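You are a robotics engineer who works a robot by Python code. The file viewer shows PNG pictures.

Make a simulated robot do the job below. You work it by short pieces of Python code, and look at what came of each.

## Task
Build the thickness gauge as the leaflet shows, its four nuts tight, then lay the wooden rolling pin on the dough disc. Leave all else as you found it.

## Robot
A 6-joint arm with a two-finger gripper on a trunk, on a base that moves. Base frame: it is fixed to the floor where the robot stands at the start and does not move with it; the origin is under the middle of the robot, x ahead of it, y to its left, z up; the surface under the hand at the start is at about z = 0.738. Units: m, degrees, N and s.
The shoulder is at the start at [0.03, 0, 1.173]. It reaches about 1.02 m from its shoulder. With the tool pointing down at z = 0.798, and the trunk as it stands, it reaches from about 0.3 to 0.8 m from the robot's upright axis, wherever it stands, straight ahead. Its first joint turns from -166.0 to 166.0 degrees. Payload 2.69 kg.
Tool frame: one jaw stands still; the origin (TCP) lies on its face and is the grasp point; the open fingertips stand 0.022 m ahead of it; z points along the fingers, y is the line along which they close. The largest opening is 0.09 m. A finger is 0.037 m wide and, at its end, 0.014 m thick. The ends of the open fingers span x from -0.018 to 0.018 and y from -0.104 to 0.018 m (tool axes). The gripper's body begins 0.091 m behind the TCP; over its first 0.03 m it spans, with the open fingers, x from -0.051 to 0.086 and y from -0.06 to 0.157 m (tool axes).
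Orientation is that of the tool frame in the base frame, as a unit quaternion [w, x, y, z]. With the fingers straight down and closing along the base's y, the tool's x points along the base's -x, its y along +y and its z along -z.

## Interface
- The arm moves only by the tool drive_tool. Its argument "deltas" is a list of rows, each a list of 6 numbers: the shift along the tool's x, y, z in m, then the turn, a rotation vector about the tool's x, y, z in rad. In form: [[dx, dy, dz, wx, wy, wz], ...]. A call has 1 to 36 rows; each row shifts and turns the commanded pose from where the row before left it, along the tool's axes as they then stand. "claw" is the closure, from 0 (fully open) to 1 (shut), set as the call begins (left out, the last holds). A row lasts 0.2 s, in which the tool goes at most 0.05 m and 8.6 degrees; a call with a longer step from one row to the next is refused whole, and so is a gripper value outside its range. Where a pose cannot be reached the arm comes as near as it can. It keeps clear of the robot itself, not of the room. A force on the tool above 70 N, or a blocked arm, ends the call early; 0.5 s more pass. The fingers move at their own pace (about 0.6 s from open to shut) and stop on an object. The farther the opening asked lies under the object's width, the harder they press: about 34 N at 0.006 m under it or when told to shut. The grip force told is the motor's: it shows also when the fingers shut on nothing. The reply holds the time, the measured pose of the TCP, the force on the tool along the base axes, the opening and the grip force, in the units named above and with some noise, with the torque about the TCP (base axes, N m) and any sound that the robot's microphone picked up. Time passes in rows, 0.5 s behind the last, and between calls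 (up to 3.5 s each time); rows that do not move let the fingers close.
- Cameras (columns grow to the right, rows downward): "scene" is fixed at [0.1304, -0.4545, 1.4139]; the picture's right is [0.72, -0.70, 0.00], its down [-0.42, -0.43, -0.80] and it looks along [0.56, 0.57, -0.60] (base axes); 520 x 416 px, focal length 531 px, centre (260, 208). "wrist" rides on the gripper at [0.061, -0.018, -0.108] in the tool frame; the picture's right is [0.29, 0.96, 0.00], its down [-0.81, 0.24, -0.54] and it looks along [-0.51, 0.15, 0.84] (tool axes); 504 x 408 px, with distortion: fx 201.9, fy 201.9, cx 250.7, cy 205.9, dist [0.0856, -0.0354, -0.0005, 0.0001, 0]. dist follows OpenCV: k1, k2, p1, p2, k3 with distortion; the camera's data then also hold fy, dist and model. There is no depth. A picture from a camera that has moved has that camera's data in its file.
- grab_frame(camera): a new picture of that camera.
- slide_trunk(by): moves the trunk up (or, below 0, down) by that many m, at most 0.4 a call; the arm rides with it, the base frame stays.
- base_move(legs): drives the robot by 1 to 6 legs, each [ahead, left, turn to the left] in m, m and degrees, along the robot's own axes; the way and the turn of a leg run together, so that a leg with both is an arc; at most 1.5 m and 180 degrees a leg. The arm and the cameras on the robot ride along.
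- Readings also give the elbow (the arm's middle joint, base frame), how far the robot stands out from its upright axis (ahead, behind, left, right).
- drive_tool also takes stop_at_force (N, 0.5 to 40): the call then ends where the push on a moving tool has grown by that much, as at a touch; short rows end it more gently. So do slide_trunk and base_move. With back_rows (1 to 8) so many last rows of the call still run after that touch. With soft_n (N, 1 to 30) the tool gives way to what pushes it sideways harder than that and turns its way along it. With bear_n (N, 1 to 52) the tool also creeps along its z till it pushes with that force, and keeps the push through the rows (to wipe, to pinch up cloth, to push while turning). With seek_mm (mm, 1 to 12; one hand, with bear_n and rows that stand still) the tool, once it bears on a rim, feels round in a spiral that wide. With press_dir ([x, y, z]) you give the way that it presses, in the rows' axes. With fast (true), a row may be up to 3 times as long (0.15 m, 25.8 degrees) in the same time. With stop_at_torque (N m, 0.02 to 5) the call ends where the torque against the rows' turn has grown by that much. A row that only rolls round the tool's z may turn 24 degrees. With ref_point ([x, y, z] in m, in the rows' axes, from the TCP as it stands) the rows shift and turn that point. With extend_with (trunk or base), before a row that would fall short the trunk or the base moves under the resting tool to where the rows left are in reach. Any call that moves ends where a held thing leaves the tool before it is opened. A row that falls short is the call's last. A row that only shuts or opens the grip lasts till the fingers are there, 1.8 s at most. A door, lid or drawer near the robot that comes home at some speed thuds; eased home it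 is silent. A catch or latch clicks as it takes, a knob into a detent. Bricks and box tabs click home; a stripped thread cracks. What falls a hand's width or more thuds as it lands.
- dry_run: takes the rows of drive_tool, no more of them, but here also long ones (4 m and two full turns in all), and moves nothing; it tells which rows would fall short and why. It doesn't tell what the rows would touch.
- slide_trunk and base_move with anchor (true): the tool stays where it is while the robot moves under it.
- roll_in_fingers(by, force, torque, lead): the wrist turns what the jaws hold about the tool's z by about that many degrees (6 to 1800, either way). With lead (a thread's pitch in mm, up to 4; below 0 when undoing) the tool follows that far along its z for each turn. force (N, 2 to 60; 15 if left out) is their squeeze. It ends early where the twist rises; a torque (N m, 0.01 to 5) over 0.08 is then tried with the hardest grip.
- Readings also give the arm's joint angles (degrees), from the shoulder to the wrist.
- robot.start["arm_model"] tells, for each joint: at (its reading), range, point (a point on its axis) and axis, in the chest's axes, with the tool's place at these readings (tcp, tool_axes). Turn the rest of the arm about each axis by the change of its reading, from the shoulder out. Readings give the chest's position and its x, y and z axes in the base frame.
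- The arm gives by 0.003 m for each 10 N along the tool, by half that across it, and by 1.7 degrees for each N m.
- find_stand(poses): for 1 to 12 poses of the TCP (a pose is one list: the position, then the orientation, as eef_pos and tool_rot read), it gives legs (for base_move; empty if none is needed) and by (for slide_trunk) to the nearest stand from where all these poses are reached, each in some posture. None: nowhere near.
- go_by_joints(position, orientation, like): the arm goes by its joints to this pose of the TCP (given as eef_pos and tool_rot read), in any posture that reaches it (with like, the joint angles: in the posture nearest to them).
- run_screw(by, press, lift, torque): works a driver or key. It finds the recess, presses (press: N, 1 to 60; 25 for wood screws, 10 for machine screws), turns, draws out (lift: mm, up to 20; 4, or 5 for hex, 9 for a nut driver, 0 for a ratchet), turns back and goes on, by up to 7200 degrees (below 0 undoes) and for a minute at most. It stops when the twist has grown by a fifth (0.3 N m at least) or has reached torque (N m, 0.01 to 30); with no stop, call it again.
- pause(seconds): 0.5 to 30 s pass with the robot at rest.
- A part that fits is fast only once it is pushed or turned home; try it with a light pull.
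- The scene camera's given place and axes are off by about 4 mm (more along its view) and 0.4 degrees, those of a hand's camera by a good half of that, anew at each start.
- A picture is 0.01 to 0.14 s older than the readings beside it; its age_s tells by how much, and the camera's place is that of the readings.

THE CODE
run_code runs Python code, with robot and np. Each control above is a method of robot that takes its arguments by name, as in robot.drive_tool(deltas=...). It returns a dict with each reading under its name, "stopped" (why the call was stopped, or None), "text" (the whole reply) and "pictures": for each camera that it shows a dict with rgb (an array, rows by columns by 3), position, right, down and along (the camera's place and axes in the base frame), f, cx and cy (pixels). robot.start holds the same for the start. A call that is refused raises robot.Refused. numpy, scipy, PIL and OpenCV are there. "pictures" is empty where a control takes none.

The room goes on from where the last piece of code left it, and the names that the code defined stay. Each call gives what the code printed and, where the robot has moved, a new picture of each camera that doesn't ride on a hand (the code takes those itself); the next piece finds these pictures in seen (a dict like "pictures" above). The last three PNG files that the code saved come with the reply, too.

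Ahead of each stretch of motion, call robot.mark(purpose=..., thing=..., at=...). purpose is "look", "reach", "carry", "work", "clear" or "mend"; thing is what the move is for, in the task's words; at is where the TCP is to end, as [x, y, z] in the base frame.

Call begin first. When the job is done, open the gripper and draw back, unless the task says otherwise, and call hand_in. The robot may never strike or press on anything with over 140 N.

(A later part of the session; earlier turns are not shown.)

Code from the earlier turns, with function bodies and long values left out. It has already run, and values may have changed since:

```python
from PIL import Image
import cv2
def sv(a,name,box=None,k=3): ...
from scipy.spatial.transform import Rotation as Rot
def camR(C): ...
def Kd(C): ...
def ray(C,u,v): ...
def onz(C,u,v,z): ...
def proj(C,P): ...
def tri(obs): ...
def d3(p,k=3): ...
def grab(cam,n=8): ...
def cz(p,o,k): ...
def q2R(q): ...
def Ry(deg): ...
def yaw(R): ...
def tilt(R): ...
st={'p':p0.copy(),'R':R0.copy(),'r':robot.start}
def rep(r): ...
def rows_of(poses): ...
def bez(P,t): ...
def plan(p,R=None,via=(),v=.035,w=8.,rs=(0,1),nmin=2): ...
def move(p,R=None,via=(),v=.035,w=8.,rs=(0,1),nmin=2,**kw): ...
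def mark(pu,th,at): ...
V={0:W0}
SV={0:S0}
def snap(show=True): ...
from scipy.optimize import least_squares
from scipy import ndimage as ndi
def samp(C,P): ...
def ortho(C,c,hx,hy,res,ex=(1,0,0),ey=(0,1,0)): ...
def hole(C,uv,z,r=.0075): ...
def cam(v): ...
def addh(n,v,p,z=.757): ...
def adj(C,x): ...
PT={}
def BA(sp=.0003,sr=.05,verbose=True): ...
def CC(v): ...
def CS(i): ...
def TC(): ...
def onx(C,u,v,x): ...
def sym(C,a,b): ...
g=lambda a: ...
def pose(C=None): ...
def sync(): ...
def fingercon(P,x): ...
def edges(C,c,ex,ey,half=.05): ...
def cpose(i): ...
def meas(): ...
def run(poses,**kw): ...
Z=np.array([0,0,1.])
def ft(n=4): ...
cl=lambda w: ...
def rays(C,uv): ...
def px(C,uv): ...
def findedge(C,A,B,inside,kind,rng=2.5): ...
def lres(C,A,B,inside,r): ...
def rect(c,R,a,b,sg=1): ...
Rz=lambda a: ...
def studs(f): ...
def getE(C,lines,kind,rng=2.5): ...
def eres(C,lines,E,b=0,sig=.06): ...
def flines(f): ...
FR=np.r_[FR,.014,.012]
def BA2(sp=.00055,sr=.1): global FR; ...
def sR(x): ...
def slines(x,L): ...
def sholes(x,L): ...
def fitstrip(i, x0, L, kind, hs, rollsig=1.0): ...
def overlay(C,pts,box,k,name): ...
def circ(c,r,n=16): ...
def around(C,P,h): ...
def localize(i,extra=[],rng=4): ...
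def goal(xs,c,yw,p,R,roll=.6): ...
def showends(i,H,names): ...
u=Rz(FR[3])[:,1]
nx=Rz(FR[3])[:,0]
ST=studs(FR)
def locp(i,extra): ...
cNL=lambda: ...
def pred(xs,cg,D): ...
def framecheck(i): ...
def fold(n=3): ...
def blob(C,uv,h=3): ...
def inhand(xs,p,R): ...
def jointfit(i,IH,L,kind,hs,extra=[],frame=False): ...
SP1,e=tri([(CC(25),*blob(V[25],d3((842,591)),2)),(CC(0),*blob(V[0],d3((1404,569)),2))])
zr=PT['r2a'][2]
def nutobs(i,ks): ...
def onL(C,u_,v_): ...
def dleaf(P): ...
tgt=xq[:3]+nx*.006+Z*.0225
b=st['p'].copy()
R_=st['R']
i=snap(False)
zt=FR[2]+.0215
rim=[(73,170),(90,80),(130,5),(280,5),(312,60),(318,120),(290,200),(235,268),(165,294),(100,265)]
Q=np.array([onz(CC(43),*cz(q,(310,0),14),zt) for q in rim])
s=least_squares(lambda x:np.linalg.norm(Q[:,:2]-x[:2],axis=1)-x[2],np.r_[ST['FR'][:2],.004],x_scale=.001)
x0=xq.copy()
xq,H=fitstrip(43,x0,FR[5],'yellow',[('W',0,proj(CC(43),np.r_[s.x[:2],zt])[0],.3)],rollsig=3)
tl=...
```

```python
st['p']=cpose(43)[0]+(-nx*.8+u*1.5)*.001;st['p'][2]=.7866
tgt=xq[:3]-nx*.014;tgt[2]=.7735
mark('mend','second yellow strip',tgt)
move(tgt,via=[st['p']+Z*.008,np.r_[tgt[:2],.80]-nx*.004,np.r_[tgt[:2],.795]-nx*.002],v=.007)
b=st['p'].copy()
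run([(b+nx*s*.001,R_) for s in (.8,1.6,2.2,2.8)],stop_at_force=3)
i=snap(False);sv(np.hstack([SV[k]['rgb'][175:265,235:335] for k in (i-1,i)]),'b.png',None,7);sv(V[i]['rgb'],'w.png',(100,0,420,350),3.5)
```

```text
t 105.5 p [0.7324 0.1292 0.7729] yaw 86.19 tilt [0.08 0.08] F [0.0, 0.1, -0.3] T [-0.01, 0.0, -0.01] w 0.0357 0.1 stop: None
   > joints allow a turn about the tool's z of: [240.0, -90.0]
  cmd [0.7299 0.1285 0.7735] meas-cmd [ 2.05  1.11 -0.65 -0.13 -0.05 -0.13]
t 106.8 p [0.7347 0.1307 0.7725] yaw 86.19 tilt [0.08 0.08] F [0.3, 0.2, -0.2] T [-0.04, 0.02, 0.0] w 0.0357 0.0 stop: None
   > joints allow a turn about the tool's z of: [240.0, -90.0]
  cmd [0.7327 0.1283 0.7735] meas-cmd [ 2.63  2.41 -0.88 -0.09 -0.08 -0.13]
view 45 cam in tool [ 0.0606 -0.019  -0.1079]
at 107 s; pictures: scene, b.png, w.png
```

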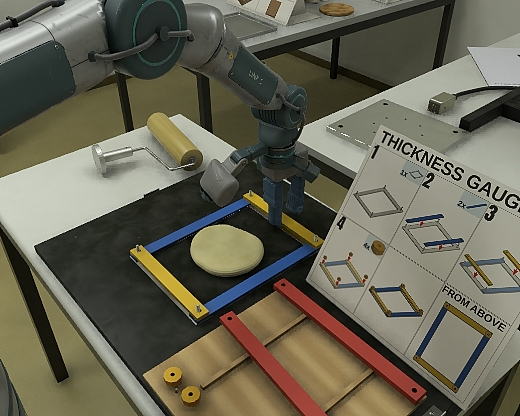

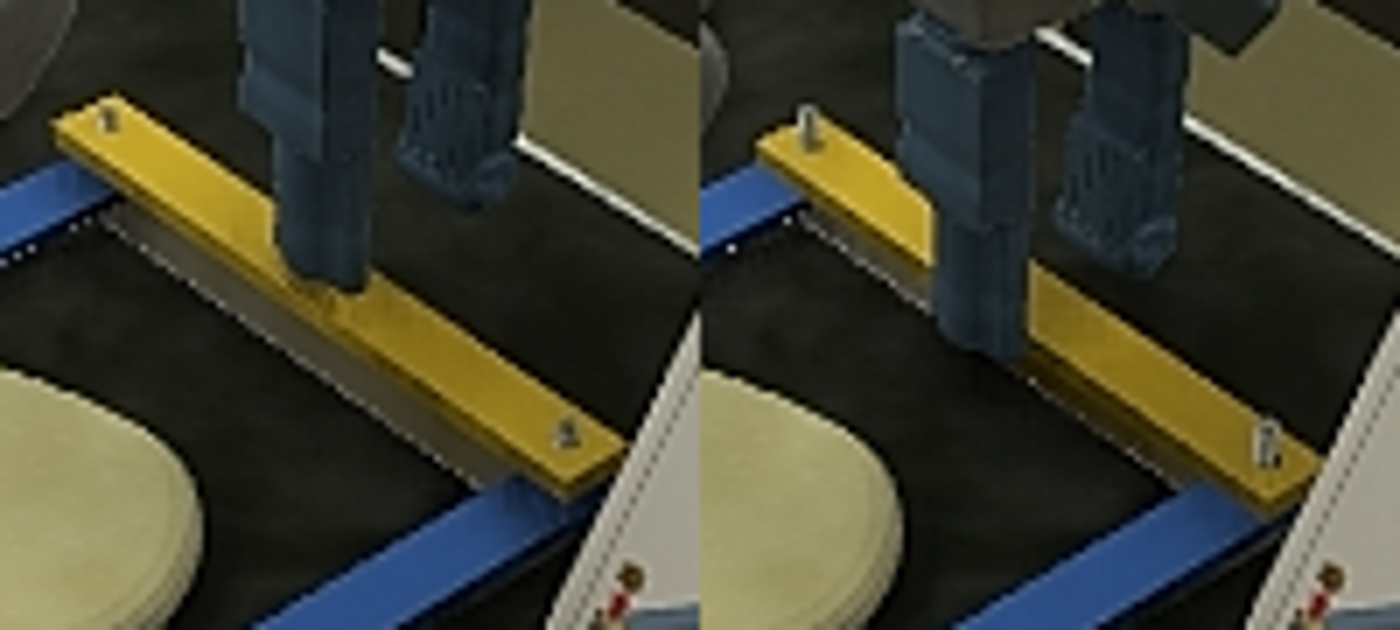

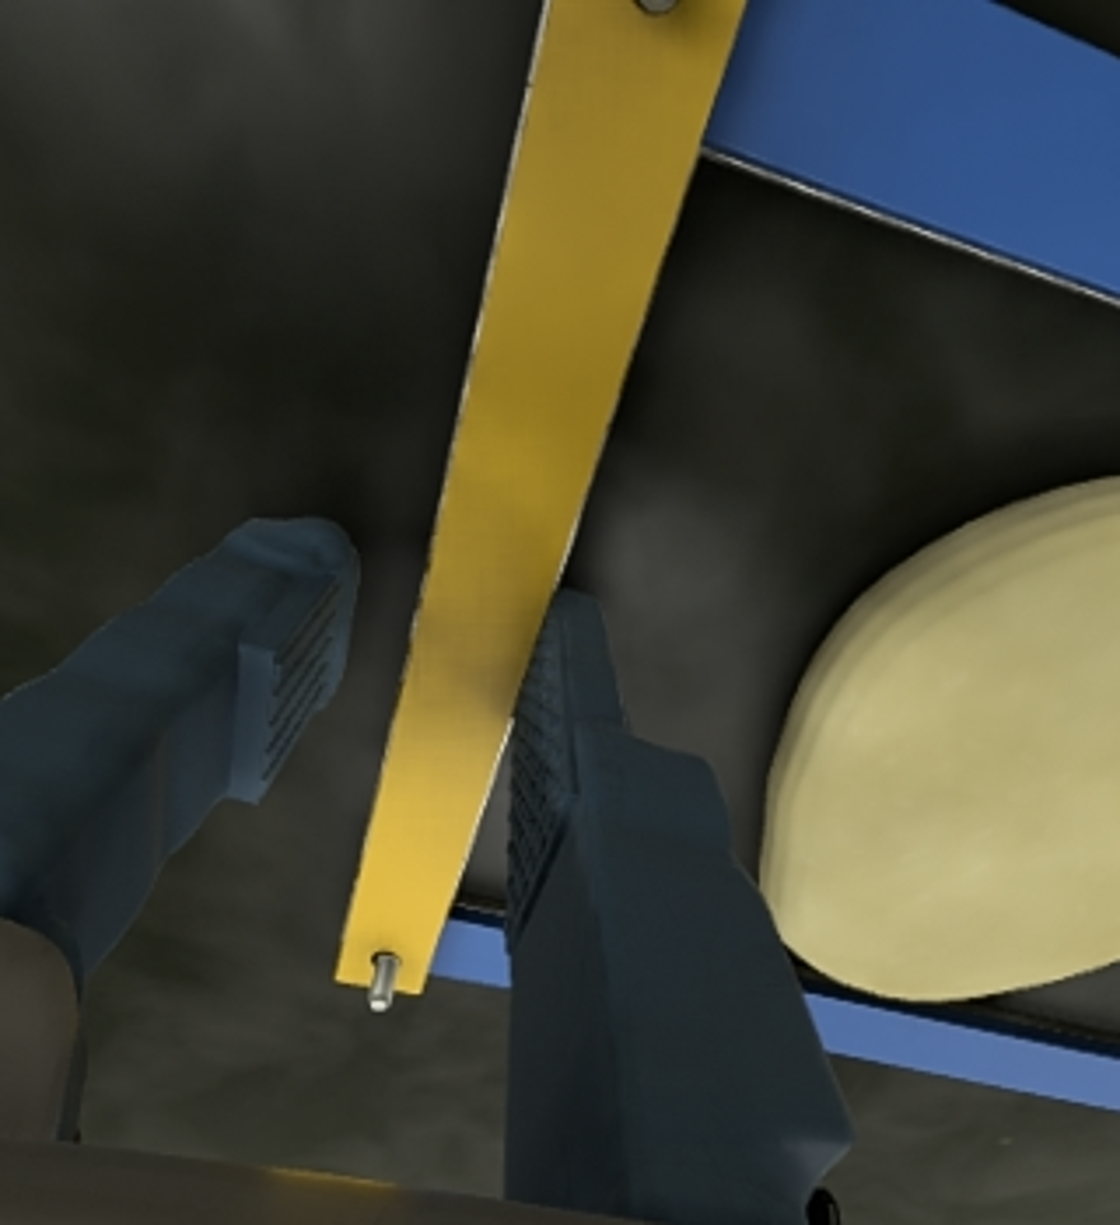

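```python
def nutphase(C,c,r0=.0133):
    a=np.radians(np.arange(0,360,2.));rr=np.arange(r0-.003,r0+.003,.00005)
    P=c+rr[None,:,None]*np.c_[np.cos(a),np.sin(a),0*a][:,None,:];im=samp(C,P)
    gq=np.linalg.norm(ndi.gaussian_filter1d(im,6,axis=1,order=1),axis=2);r=rr[gq.argmax(1)]
    def f(x):
        ph=(a-x[3]+np.pi/10)%(np.pi/5)-np.pi/10;return (x[2]/np.cos(ph)+x[0]*np.cos(a)+x[1]*np.sin(a)-r)/.00015
    s=min([least_squares(f,[0,0,.013,t],x_scale=[.001]*3+[.1],loss='cauchy') for t in np.radians([0,9,18,27])],key=lambda s:s.cost)
    return np.r_[s.x[:3]*1e3,np.degrees(s.x[3])%36,s.cost].round(1)
for k,vs in {1:(35,37),2:(35,37),3:(30,31,6),4:(6,2)}.items(): print(k,[nutphase(CC(v),PT['n%d'%k]) for v in vs],nutphase(CS(45),PT['n%d'%k]) if k<3 else '')
pegs=np.array([[.356,-.0445],[.352,-.1046],[.349,-.1636],[.3455,-.2225]])
rails=np.array([np.array(e)+nx[:2]*s+u[:2]*t for e in ([.3845,-.066],[.3757,-.2048]) for s in np.arange(0,.06,.001) for t in (-.0035,0,.0035)])
def clear(k,yw,off,others=()):
    R=Ry(yw)[:2,:2];c=PT['n%d'%k][:2];m=1
    for O,r in [(pegs,.0027),(rails,0)]+[(PT['n%d'%j][None,:2],.0137) for j in others]:
        q=(O-c)@R+[off,0]
        for y0,y1 in ((.013,.033),(-.036,-.013)):
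            dd=np.c_[abs(q[:,0])-.0185,np.maximum(y0-q[:,1],q[:,1]-y1)];m=min(m,(np.linalg.norm(np.maximum(dd,0),axis=1)+np.minimum(dd.max(1),0)).min()-r)
    return m
for k,o in ((3,(2,4)),(1,(2,)),(2,()),(4,())):
    print(k,[(yw,*[round(t*1e3,1) for t in max((min(clear(k,yw,off,o),.004)-abs(off)*.01,off) for off in np.arange(-.011,.0111,.001))]) for yw in range(-60,141,10)].__repr__().replace('np.float64',''))
for n,a,b,yw,L,kind,z in [('y far','FR','FL',np.pi/2,FR[5],'yellow',.012),('y near','NR','NL',np.pi/2,FR[5],'yellow',.012),('b right','NR','FR',0,FR[4],'blue',.005),('b left','NL','FL',0,FR[4],'blue',.005)]:
    x0=np.r_[(ST[a]+ST[b])/2+Z*z,0,0,FR[3]+yw,.012,.012];l=slines(x0,L)
    print(n,[(k,len(r),round(float(lres(CS(45),*l[k],r).mean()),2)) for k,r,_ in getE(CS(45),l,kind,2)])
```

```text
1 [array([  0.3,  -0. ,  12.9,  23.5, 139. ]), array([  0.3,   0.1,  13. ,  23.1, 154.4])] [ 0.   0.  12.8 24.5 76.1]
2 [array([-0.1, -0.1, 12.9, 18.8, 64.2]), array([-0.2,  0.1, 12.9, 19. , 55.8])] [ 0.  -0.  12.8 20.7 67. ]
3 [array([ 0. ,  0.1, 12.9, 35.7, 16.6]), array([ 0.1, -0.1, 12.8, 35.9, 56. ]), array([ 0.1,  0.1, 12.9,  1.2, 25.3])] 
4 [array([ 0. ,  0. , 12.8,  5.4, 47.1]), array([-0. ,  0. , 12.8,  5.6, 42.4])] 
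3 [(-60, (3.3), (-9.0)), (-50, (0.3), (-9.0)), (-40, (-3.8), (-10.0)), (-30, (-7.9), (-10.0)), (-20, (-9.1), (11.0)), (-10, (-4.4), (11.0)), (0, (-1.9), (9.0)), (10, (-1.1), (6.0)), (20, (-1.3), (2.0)), (30, (-2.6), (0.0)), (40, (-1.2), (-4.0)), (50, (3.2), (-4.0)), (60, (4.0), (0.0)), (70, (4.0), (0.0)), (80, (4.0), (0.0)), (90, (4.0), (0.0)), (100, (4.0), (3.0)), (110, (3.9), (6.0)), (120, (3.3), (9.0)), (130, (0.3), (9.0)), (140, (-3.8), (10.0))]
1 [(-60, (1.7), (-11.0)), (-50, (-1.2), (-11.0)), (-40, (-4.5), (-11.0)), (-30, (-7.9), (-11.0)), (-20, (-9.3), (11.0)), (-10, (-6.8), (11.0)), (0, (-6.3), (8.0)), (10, (-7.1), (0.0)), (20, (-4.3), (11.0)), (30, (1.4), (11.0)), (40, (3.9), (8.0)), (50, (3.9), (7.0)), (60, (4.0), (2.0)), (70, (4.0), (0.0)), (80, (4.0), (0.0)), (90, (4.0), (5.0)), (100, (3.9), (9.0)), (110, (3.9), (11.0)), (120, (1.7), (11.0)), (130, (-1.2), (11.0)), (140, (-4.5), (11.0))]
2 [(-60, (-2.7), (-11.0)), (-50, (-0.8), (-10.0)), (-40, (-3.9), (-3.0)), (-30, (-3.1), (0.0)), (-20, (-2.2), (5.0)), (-10, (-2.5), (8.0)), (0, (-3.7), (11.0)), (10, (-8.1), (11.0)), (20, (-9.3), (-10.0)), (30, (-4.6), (-10.0)), (40, (-0.6), (-10.0)), (50, (2.6), (-9.0)), (60, (3.3), (-11.0)), (70, (-0.1), (-11.0)), (80, (-3.8), (-11.0)), (90, (-7.9), (-11.0)), (100, (-10.5), (11.0)), (110, (-6.7), (11.0)), (120, (-2.7), (11.0)), (130, (-0.8), (10.0)), (140, (-3.2), (3.0))]
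4 [(-60, (2.9), (-10.0)), (-50, (0.1), (-10.0)), (-40, (-3.8), (-10.0)), (-30, (-7.3), (-11.0)), (-20, (-9.4), (11.0)), (-10, (-5.1), (11.0)), (0, (-1.1), (11.0)), (10, (-0.7), (8.0)), (20, (-2.8), (2.0)), (30, (-3.8), (-1.0)), (40, (-1.2), (-7.0)), (50, (-0.8), (-11.0)), (60, (-4.6), (-11.0)), (70, (-8.5), (-11.0)), (80, (-10.3), (11.0)), (90, (-6.1), (11.0)), (100, (-2.5), (11.0)), (110, (1.0), (11.0)), (120, (2.9), (10.0)), (130, (0.1), (10.0)), (140, (-3.8), (10.0))]
y far [(0, 54, 0.99), (1, 50, -0.89)]
y near [(0, 90, 0.96), (1, 89, -0.59), (2, 10, -0.3)]
b right [(0, 119, -0.01), (1, 119, 0.17)]
b left [(0, 109, -0.1), (1, 109, 0.39)]
at 107 s; pictures: none, as the robot has not moved
```

```python
st['p']=st['p']+[.002,.0005,-.0007];st['R']=Rot.from_rotvec(np.radians([-.1,-.06,-.13])).as_matrix()@st['R']
Rg=Ry(90);tgt=PT['n3']+Rg[:,1]*.0145;tgt[2]=.795
mark('reach','first nut',tgt)
b=st['p']
move(tgt,Rg,via=[b+Z*.05-nx*.006,b+Z*.07-nx*.03,[.55,.08,.83],tgt+Z*.04],claw=cl(.034))
i=snap()
```

```text
t 111.8 p [ 0.3454 -0.1377  0.7928] yaw 90.00 tilt [0.41 0.24] F [-0.1, 0.4, -0.1] T [-0.02, 0.0, -0.05] w 0.0357 0.1 stop: None
   > joints allow a turn about the tool's z of: [290.0, -70.0]
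  cmd [ 0.3449 -0.1385  0.795 ] meas-cmd [ 1.12  1.03 -1.63  0.21  0.04 -0.08]
view 46 cam in tool [ 0.0599 -0.0188 -0.109 ]
at 112 s; pictures: scene, w.png
```

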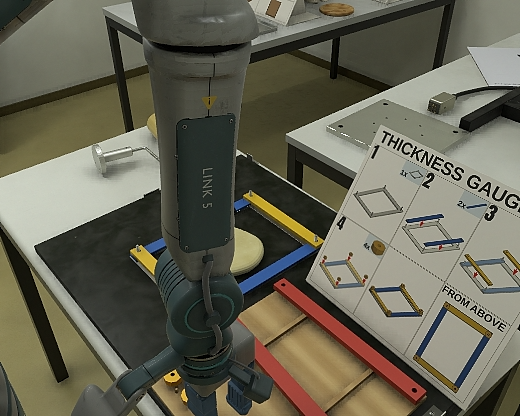

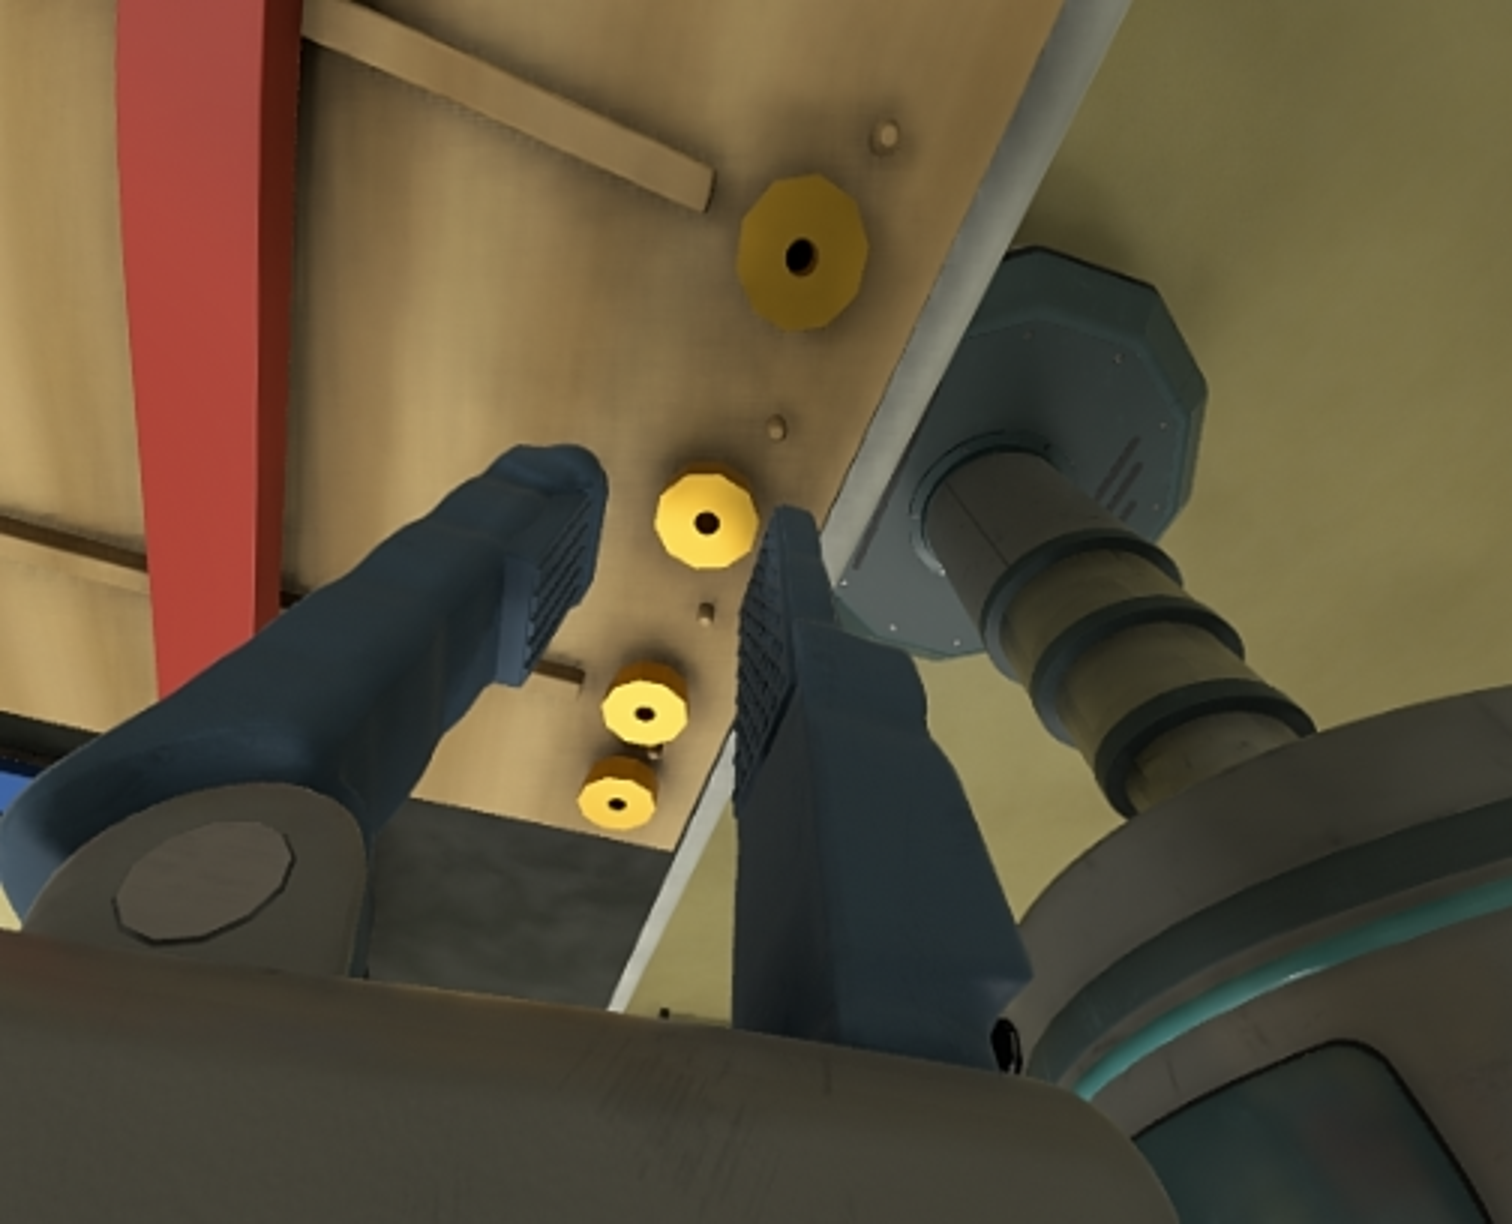

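```python
locp(46,nutobs(46,(1,2,3,4)));st['p'],st['R']=cpose(46);print(st['p'],st['R'].T@(PT['n3']-st['p']))
print('pegs',[onz(CC(46),*d3(q),.754) for q in [(654,755),(706,620),(778,432),(888,133)]],'rail',[onz(CC(46),*d3(q),.754) for q in [(714,171),(705,211)]])
tgt=PT['n3']+Rg[:,1]*.0143;tgt[2]=.7683
mark('reach','first nut',tgt)
r=move(tgt,Rg,via=[np.r_[tgt[:2],.79]]*2,v=.005,stop_at_force=3,claw=cl(.031))
assert st['p'][2]<.7705
r=run([(st['p'],st['R'])],claw=cl(.0245))
if r['finger_force']>1: r=run([(st['p'],st['R'])],claw=cl(.020))
i=snap(False);sv(V[i]['rgb'],'w.png',(150,110,320,310),6)
```

```text
loc cost 1.5 [-0.3  0.2 -0.8]
[ 0.3465 -0.1375  0.7942] [ 0.0011 -0.0129  0.0332]
pegs [array([ 0.3555, -0.0454,  0.754 ]), array([ 0.3518, -0.1048,  0.754 ]), array([ 0.348 , -0.1638,  0.754 ]), array([ 0.3448, -0.2231,  0.754 ])] rail [array([ 0.3756, -0.2082,  0.754 ]), array([ 0.3758, -0.2015,  0.754 ])]
t 113.8 p [ 0.3439 -0.1392  0.7669] yaw 90.16 tilt [0.08 0.08] F [-0.1, 0.0, -0.3] T [0.01, -0.04, 0.01] w 0.0306 0.0 stop: None
   > joints allow a turn about the tool's z of: [290.0, -60.0]
  cmd [ 0.3451 -0.1385  0.7683] meas-cmd [-1.64 -0.17 -0.27  0.24  0.03  0.15]
t 114.6 p [ 0.3441 -0.1393  0.7669] yaw 90.24 tilt [0.24 0.08] F [0.3, 0.6, 0.5] T [0.0, -0.04, -0.03] w 0.0248 0.8 stop: None
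   > mean force: [0.16, 0.0, 0.38]
   > joints allow a turn about the tool's z of: [290.0, -60.0]
  cmd [ 0.3451 -0.1385  0.7683] meas-cmd [-1.43 -0.28 -0.23  0.29  0.06  0.17]
view 47 cam in tool [ 0.0598 -0.0171 -0.1099]
at 115 s; pictures: scene, w.png
```

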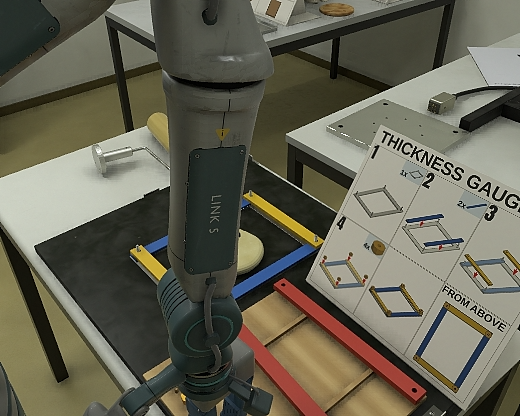

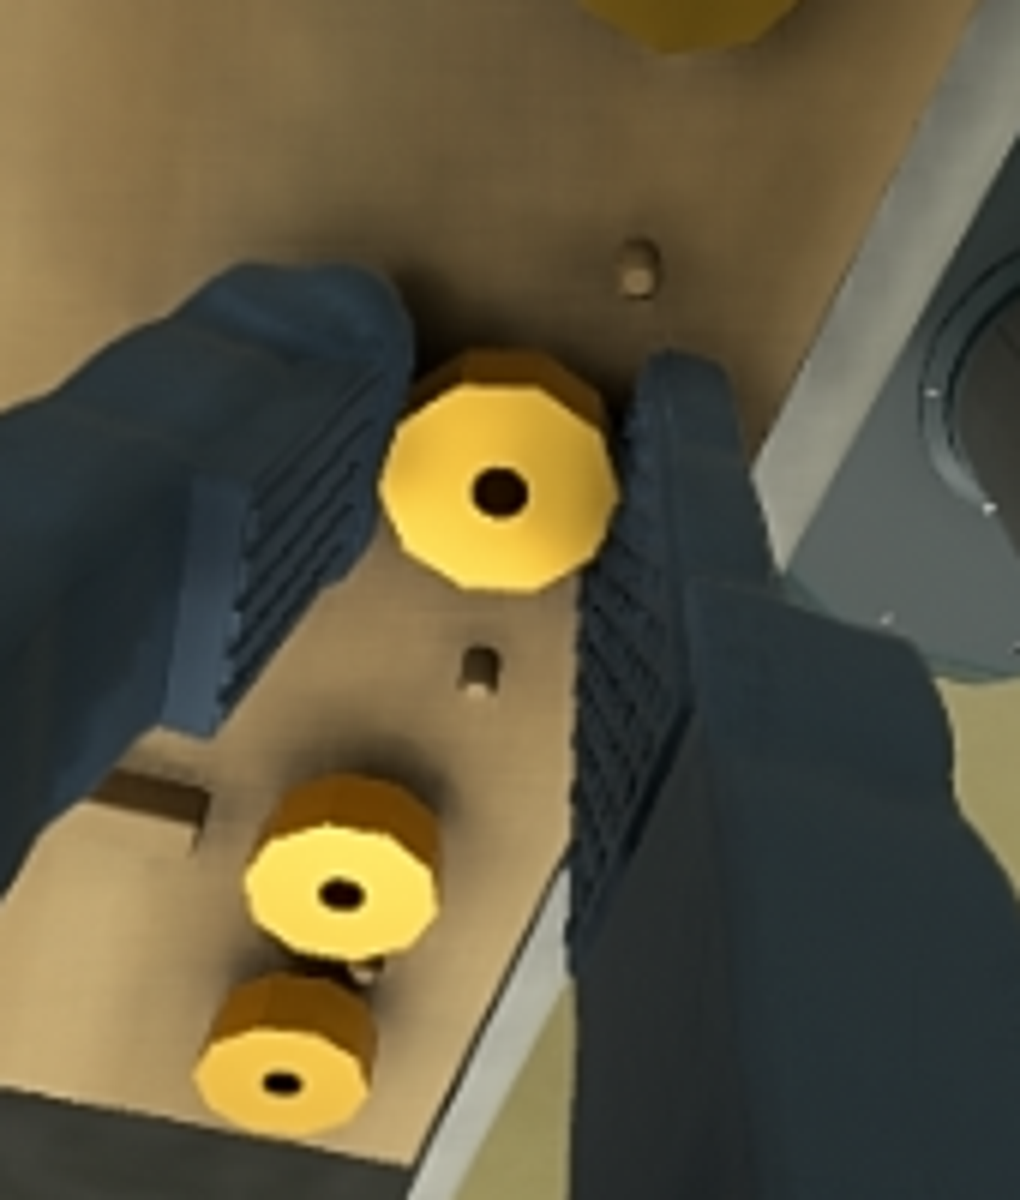

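```python
r=run([(st['p'],st['R'])],claw=cl(.019));assert r['finger_force']>10
i=snap(False);locp(i,nutobs(i,(1,2)));p,R=cpose(i)
nuv=hole(CC(i),cz((500,492),(150,110),6),.761)[0];NH=R.T@(onz(CC(i),*nuv,.761)-p);print(NH)
st['p']=p;Rp=Ry(56)
tp=ST['NR']+Z*(.0275+.015+.036)-Rp@NH
mark('carry','first nut',tp)
move(tp,Rp,via=[p+Z*.05,tp+Z*.03],v=.03)
i=snap();sv(SV[i]['rgb'],'s.png',(140,230,260,340),8)
```

```text
t 115.2 p [ 0.3442 -0.1394  0.7669] yaw 90.24 tilt [0.4  0.24] F [0.4, -0.2, 0.2] T [0.0, 0.02, 0.02] w 0.024 30.9 stop: None
   > mean force: [0.73, 0.36, 0.28]
   > joints allow a turn about the tool's z of: [290.0, -60.0]
  cmd [ 0.3451 -0.1385  0.7683] meas-cmd [-1.26 -0.74 -0.76  0.4   0.15  0.24]
view 48 cam in tool [ 0.0604 -0.0172 -0.1089]
loc cost 1.0 [-0.8  0.5 -0.3]
[-0.0003 -0.0121  0.0071]
t 118.4 p [0.4548 0.0531 0.8286] yaw 56.05 tilt [0.15 0.21] F [0.3, 0.0, 0.3] T [0.03, 0.03, -0.02] w 0.024 30.4 stop: None
   > joints allow a turn about the tool's z of: [220.0, -120.0]
  cmd [0.4587 0.0541 0.8287] meas-cmd [-3.42 -1.32 -0.29 -0.02  0.15  0.08]
view 49 cam in tool [ 0.0606 -0.019  -0.1074]
at 118 s; pictures: scene, w.png, s.png
```

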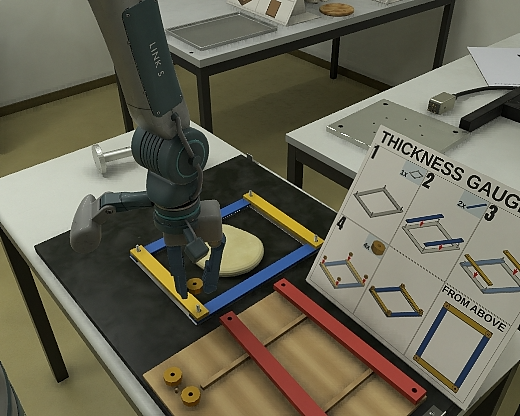

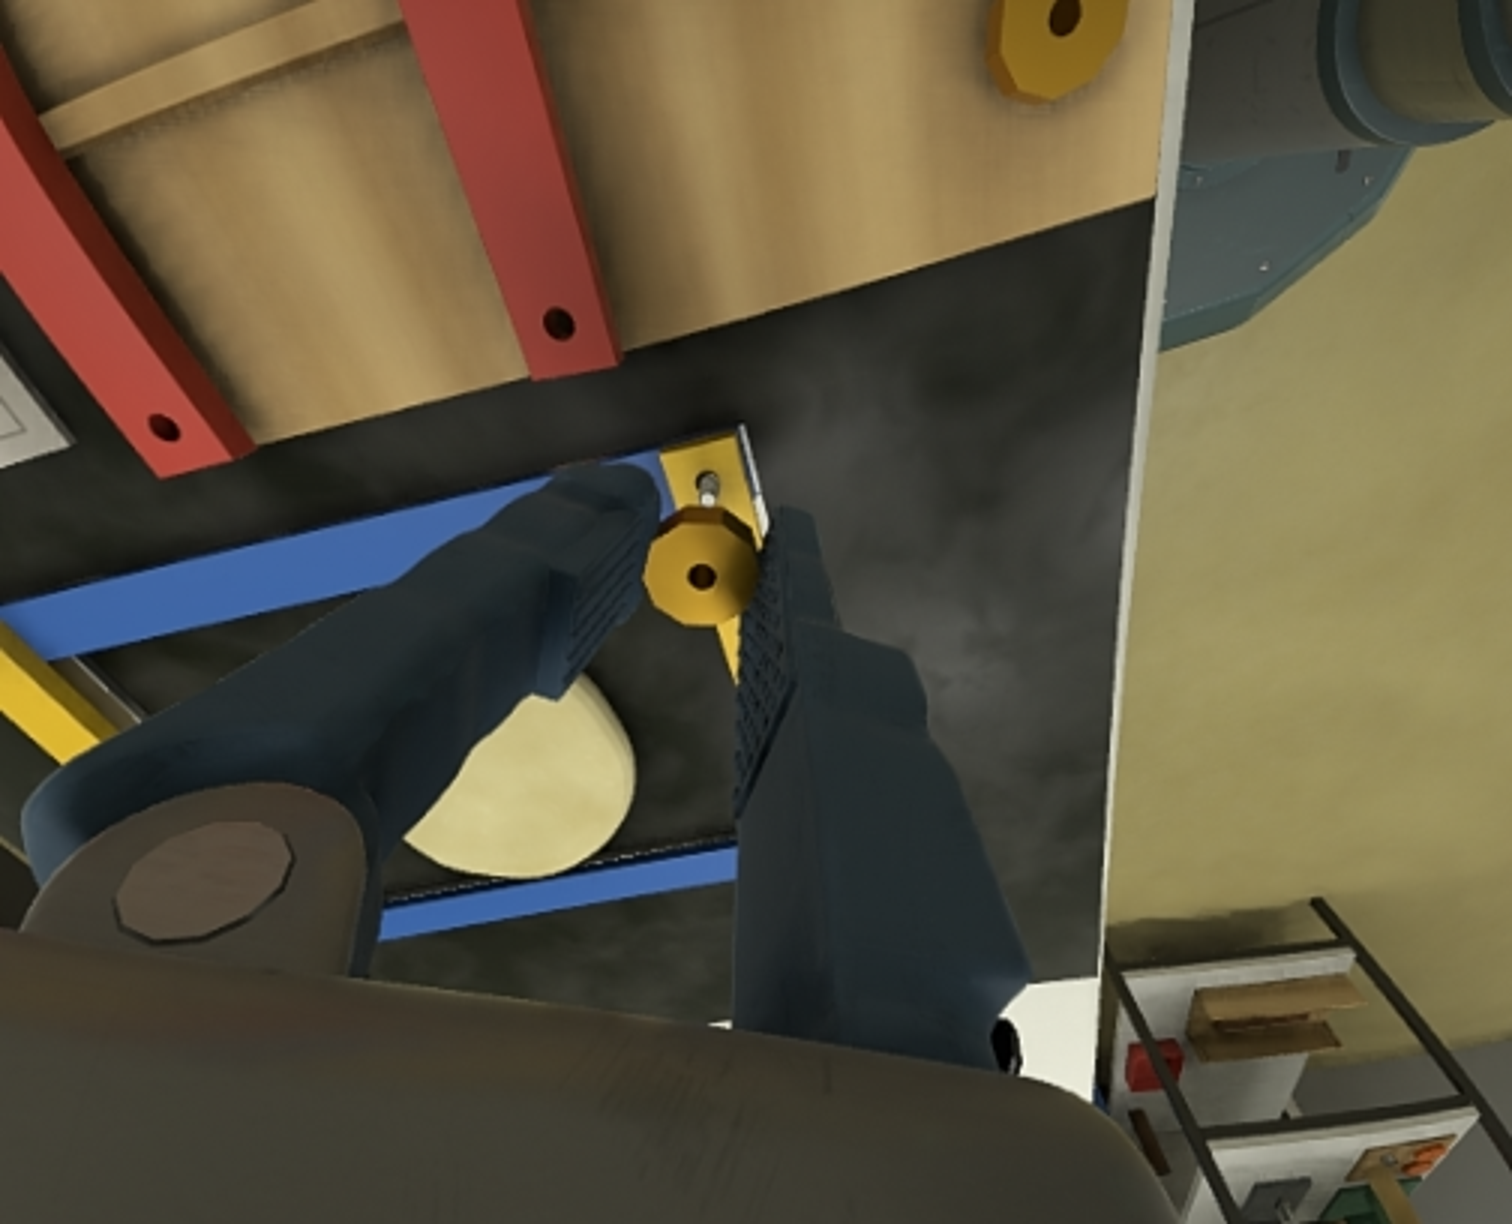

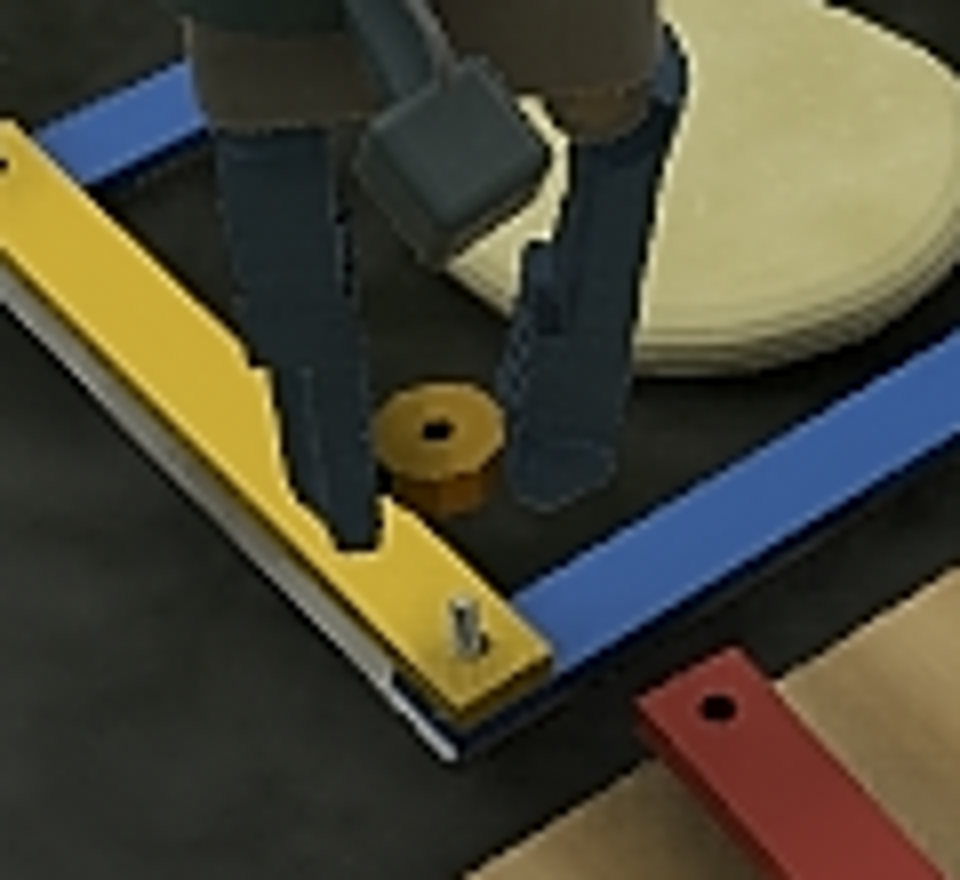

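```python
TIP={n:ST[n]+Z*.0275 for n in ST}
def hl(C,P): return hole(C,proj(C,P)[0],P[2])[0]
R1a=onz(CS(49),*hole(CS(49),cz((718,708),(140,230),8),zr)[0],zr);R2a=onz(CS(49),*hl(CS(49),PT['r2a']),zr);print(R1a-PT['r1'],R2a-PT['r2a'])
ua=hole(CC(49),d3((559,324)),zr)[0];ub=hole(CC(49),d3((164,427)),zr)[0]
locp(49,[(TIP['NR'],blob(V[49],d3((707,499)),4),.2),(R1a,ua,.3),(R2a,ub,.3),(PT['n1'],d3((1065,16)),.5)])
LM=[onz(CC(49),*ua,zr),onz(CC(49),*ub,zr)]
def nutpos(i,scene=True):
    p,R=cpose(i);P=p+R@NH;uv=hl(CC(i),P);a=onz(CC(i),*uv,P[2])
    if scene:
        b,e=tri([(CC(i),*uv),(CS(i),*hl(CS(i),a))]);print('  tri-wrist',(b-a)*1e3,'scene-wrist',(onz(CS(i),*hl(CS(i),a),a[2])-a)*1e3)
    return a
a=nutpos(49);print((a-TIP['NR'])*1e3)
st['p'],st['R']=cpose(49)
tp=st['p']+TIP['NR']+Z*.018-a
mark('carry','first nut',tp)
move(tp,Rp,via=[tp+Z*.02],v=.012)
i=snap(False);locp(i,[(P,hl(CC(i),P),.15) for P in LM]);a=nutpos(i);print((a-TIP['NR'])*1e3)
sv(SV[i]['rgb'],'s.png',(170,270,230,330),14);sv(V[i]['rgb'],'w.png',(180,130,300,240),8)
```

```text
[ 0.0056 -0.0004  0.0001] [0.     0.0002 0.    ]
loc cost 3.0 [-0.9  0.1  0.2]
  tri-wrist [ 0.2494 -2.6703  3.1476] scene-wrist [ 2.9064 -1.1817  0.    ]
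[-5.3567 -0.5178 50.6109]
t 119.7 p [0.4624 0.0556 0.7953] yaw 56.05 tilt [0.15 0.21] F [-0.4, 0.4, -0.6] T [-0.02, 0.02, -0.02] w 0.024 30.8 stop: None
   > joints allow a turn about the tool's z of: [220.0, -120.0]
  cmd [0.4616 0.0533 0.7957] meas-cmd [ 0.81  1.19 -0.18 -0.07  0.09  0.06]
view 50 cam in tool [ 0.0624 -0.0189 -0.1083]
loc cost 0.3 [-0.5 -0.3 -0.2]
  tri-wrist [ 0.8725  1.8229 -3.7362] scene-wrist [-1.1219 -1.229   0.    ]
[ 1.142   0.6014 17.7945]
at 120 s; pictures: scene, s.png, w.png
```

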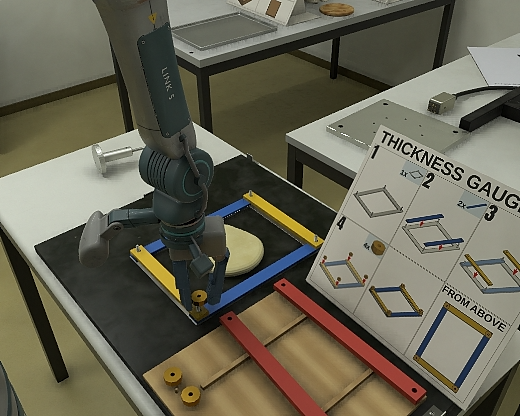

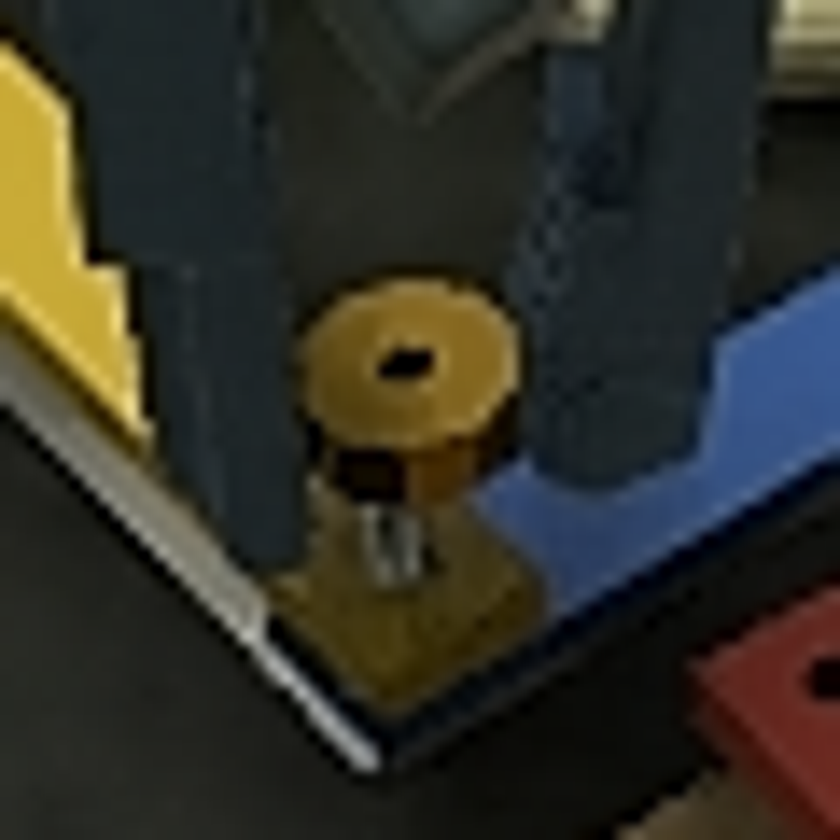

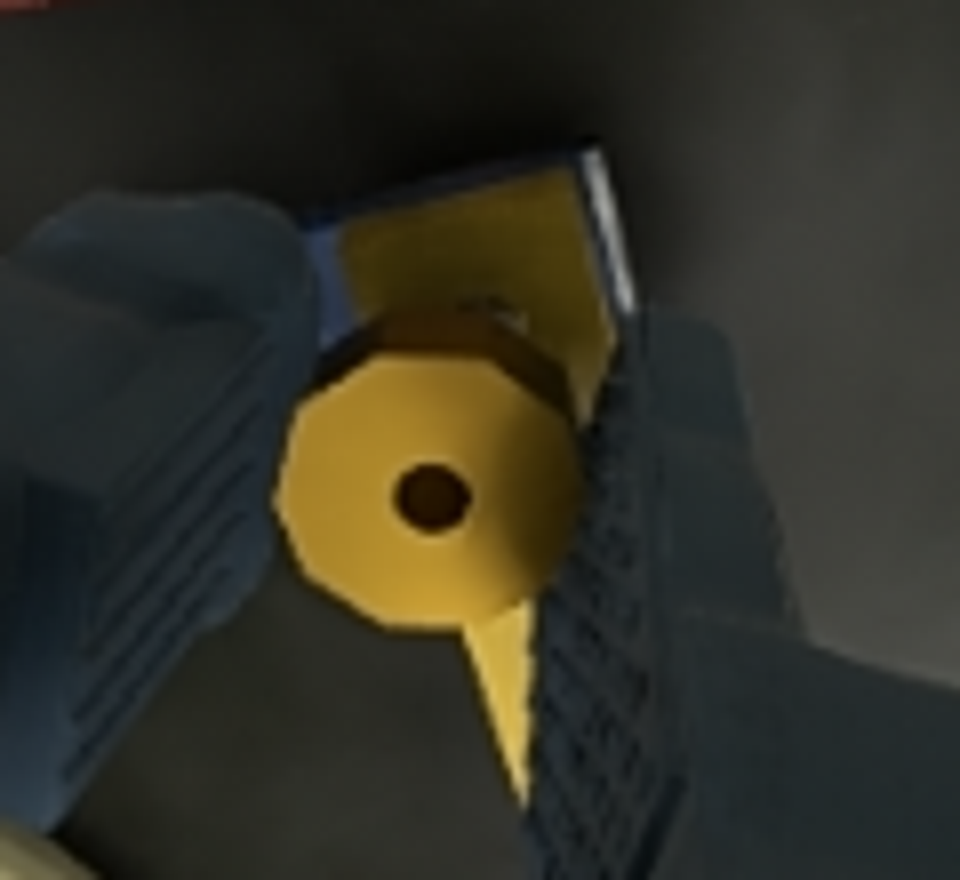

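```python
def hole2(C,P,r=.0033,rng=.004,res=.00015):
    # circle of known radius: best radial log-gradient (dark inside)
    im,G=ortho(C,P,r+rng+.001,r+rng+.001,res);g_=ndi.gaussian_filter(im@np.array([.4,.45,.15]),1.5);gy,gx=np.gradient(g_)
    n=int((r+.0008)/res);yy,xx=np.mgrid[-n:n+1,-n:n+1];rr=np.hypot(xx,yy)+1e-9;w=np.exp(-((rr*res-r)/.0004)**2/2)
    m=np.hypot(gx,gy);s=1/np.sqrt(m+.3)
    sc=cv2.filter2D(gx*s,-1,w*xx/rr)+cv2.filter2D(gy*s,-1,w*yy/rr);sc[np.linalg.norm(G-P,axis=2)>rng]=-1e9
    return G[np.unravel_index(sc.argmax(),sc.shape)]
def nutpos(i,scene=True):
    p,R=cpose(i);P=p+R@NH;a=hole2(CC(i),P);print('  in hand',R.T@(a-p),proj(CC(i),a))
    if scene: print('  scene-wrist',(hole2(CS(i),a)-a)*1e3)
    return a
for k in (49,50): print((nutpos(k)-TIP['NR'])*1e3)
a=nutpos(50)
A=overlay(CS(50),np.r_[circ(a,.0133,30),circ(a-Z*.01,.0133,30),circ(a,.0033),circ(TIP['NR'],.003),circ(ST['NR']+Z*.014,.003)],(170,270,230,330),14,None)
B_=overlay(CC(50),np.r_[circ(a,.0133,30),circ(a-Z*.01,.0133,30),circ(a,.0033),circ(ST['NR']+Z*.014,.003)],(200,145,270,215),12,None)
Image.fromarray(np.hstack([A,B_])).save('a.png')
```

```text
in hand [-0.0003 -0.0121  0.0071] [[233.514  191.8885]]
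  scene-wrist [ 0.35 -0.4   0.  ]
[-2.4276 -1.2642 50.6109]
  in hand [-0.0003 -0.0121  0.0071] [[233.5118 191.8987]]
  scene-wrist [ 0.05 -0.25  0.  ]
[ 4.1008 -0.1116 17.7945]
  in hand [-0.0003 -0.0121  0.0071] [[233.5118 191.8987]]
  scene-wrist [ 0.05 -0.25  0.  ]
at 120 s; pictures: a.png
```

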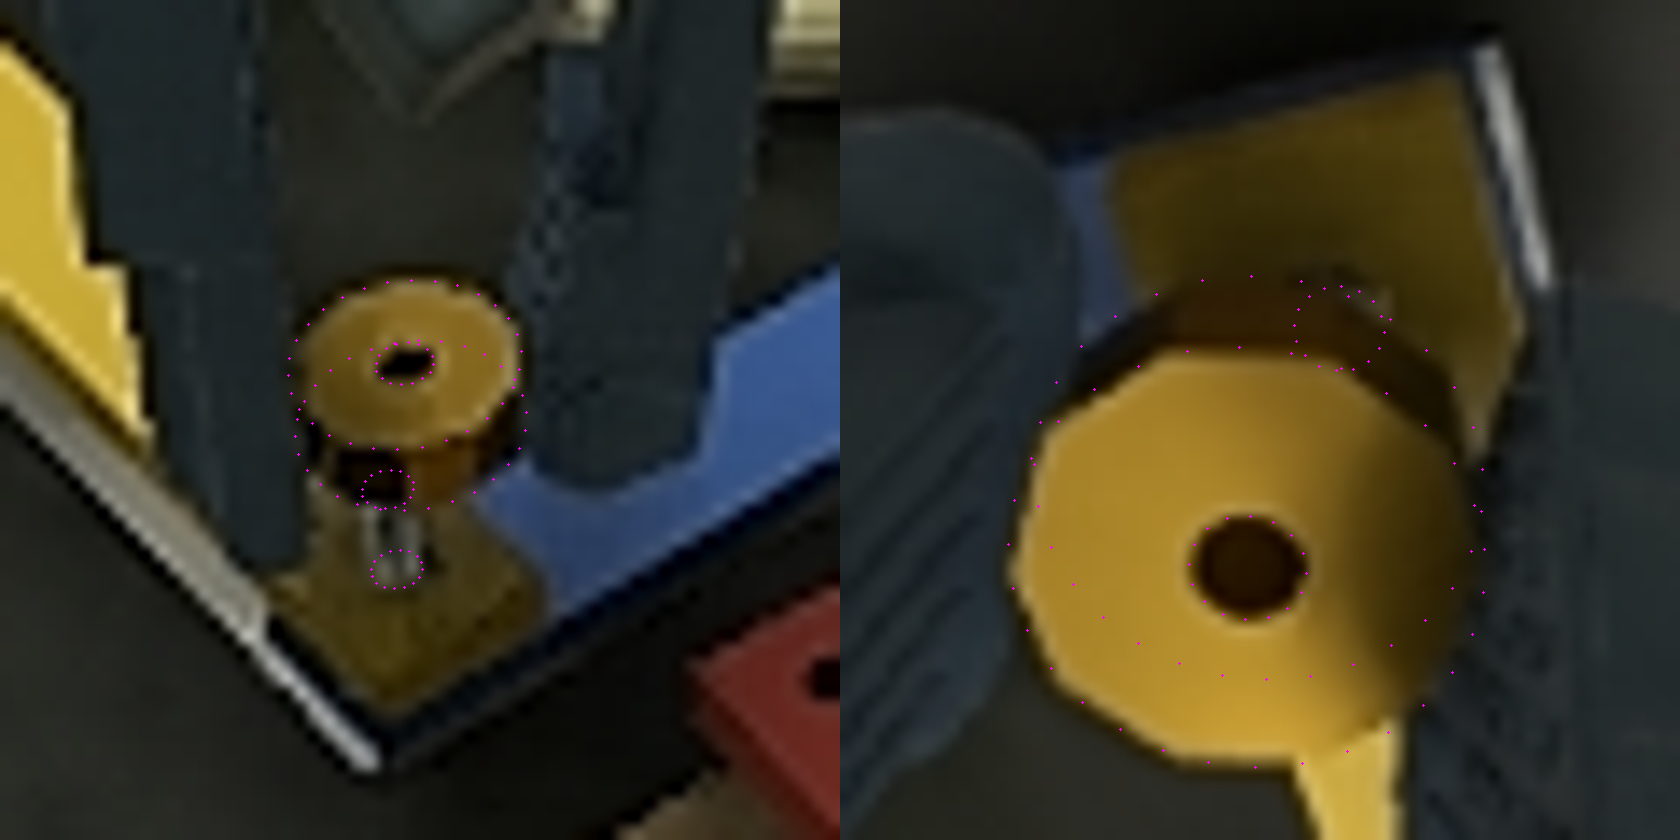

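```python
tp=st['p']+TIP['NR']+Z*.017-a
mark('carry','first nut',tp-Z*.008)
move(tp,v=.003)
i=snap(False);locp(i,[(P,hl(CC(i),P),.15) for P in LM]);a=nutpos(i);e=a-TIP['NR'];print(e*1e3)
assert np.linalg.norm(e[:2])<.0016
b=st['p']-e*[1,1,0]*.8;tgt=b-Z*.015
r=move(tgt,via=[b,b],v=.002,stop_at_force=2.5)
i=snap(False);locp(i,[(P,hl(CC(i),P),.15) for P in LM]);a=nutpos(i);e=a-TIP['NR'];print(e*1e3)
def both(i,n):
    bx=around(CS(i),TIP[n],30)
    A=np.array(Image.fromarray(SV[i]['rgb'].astype(np.uint8)).crop(bx).resize((720,720),Image.BICUBIC));B_=np.array(Image.fromarray(V[i]['rgb'].astype(np.uint8)).crop((190,135,280,225)).resize((720,720),Image.BICUBIC))
    Image.fromarray(np.hstack([A,B_])).save('a.png')
both(i,'NR')
```

```text
t 120.3 p [0.4573 0.0546 0.7942] yaw 56.05 tilt [0.15 0.21] F [0.7, -0.2, -0.6] T [0.0, -0.02, -0.01] w 0.024 30.5 stop: None
   > joints allow a turn about the tool's z of: [220.0, -120.0]
  cmd [0.4575 0.0534 0.7949] meas-cmd [ 0.24  0.78 -0.09  0.02  0.08 -0.09]
view 51 cam in tool [ 0.0609 -0.0187 -0.109 ]
loc cost 1.7 [-1.1 -0.5 -0.3]
  in hand [-0.0003 -0.0121  0.0071] [[233.5027 191.9023]]
  scene-wrist [ 0.05 -0.1   0.  ]
[-0.1406 -0.8309 17.048 ]
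t 122.2 p [0.4584 0.0542 0.7887] yaw 56.05 tilt [0.15 0.21] F [-0.1, 1.5, -0.8] T [0.01, -0.01, 0.05] w 0.024 30.5 stop: stopped in row 7: the force on the tool changed by as much as was asked; the commanded pose now lies on the row's line, as far along as the tool got
   > joints allow a turn about the tool's z of: [220.0, -120.0]
   > stopped in row 7: the force on the tool changed by as much as was asked; the commanded pose now lies on the row's line, as far along as the tool got
  cmd [0.4576 0.0541 0.7799] meas-cmd [1.29 0.14 8.55 0.08 0.06 0.03]
  cmd now [0.4576 0.0541 0.7885]
view 52 cam in tool [ 0.0603 -0.0185 -0.1072]
loc cost 0.5 [-0.1 -0.7 -0.1]
  in hand [-0.0003 -0.0121  0.0071] [[233.5056 191.901 ]]
  scene-wrist [ 0.35 -0.25  0.  ]
[ 0.1278 -0.5227 10.4477]
at 122 s; pictures: scene, a.png
```

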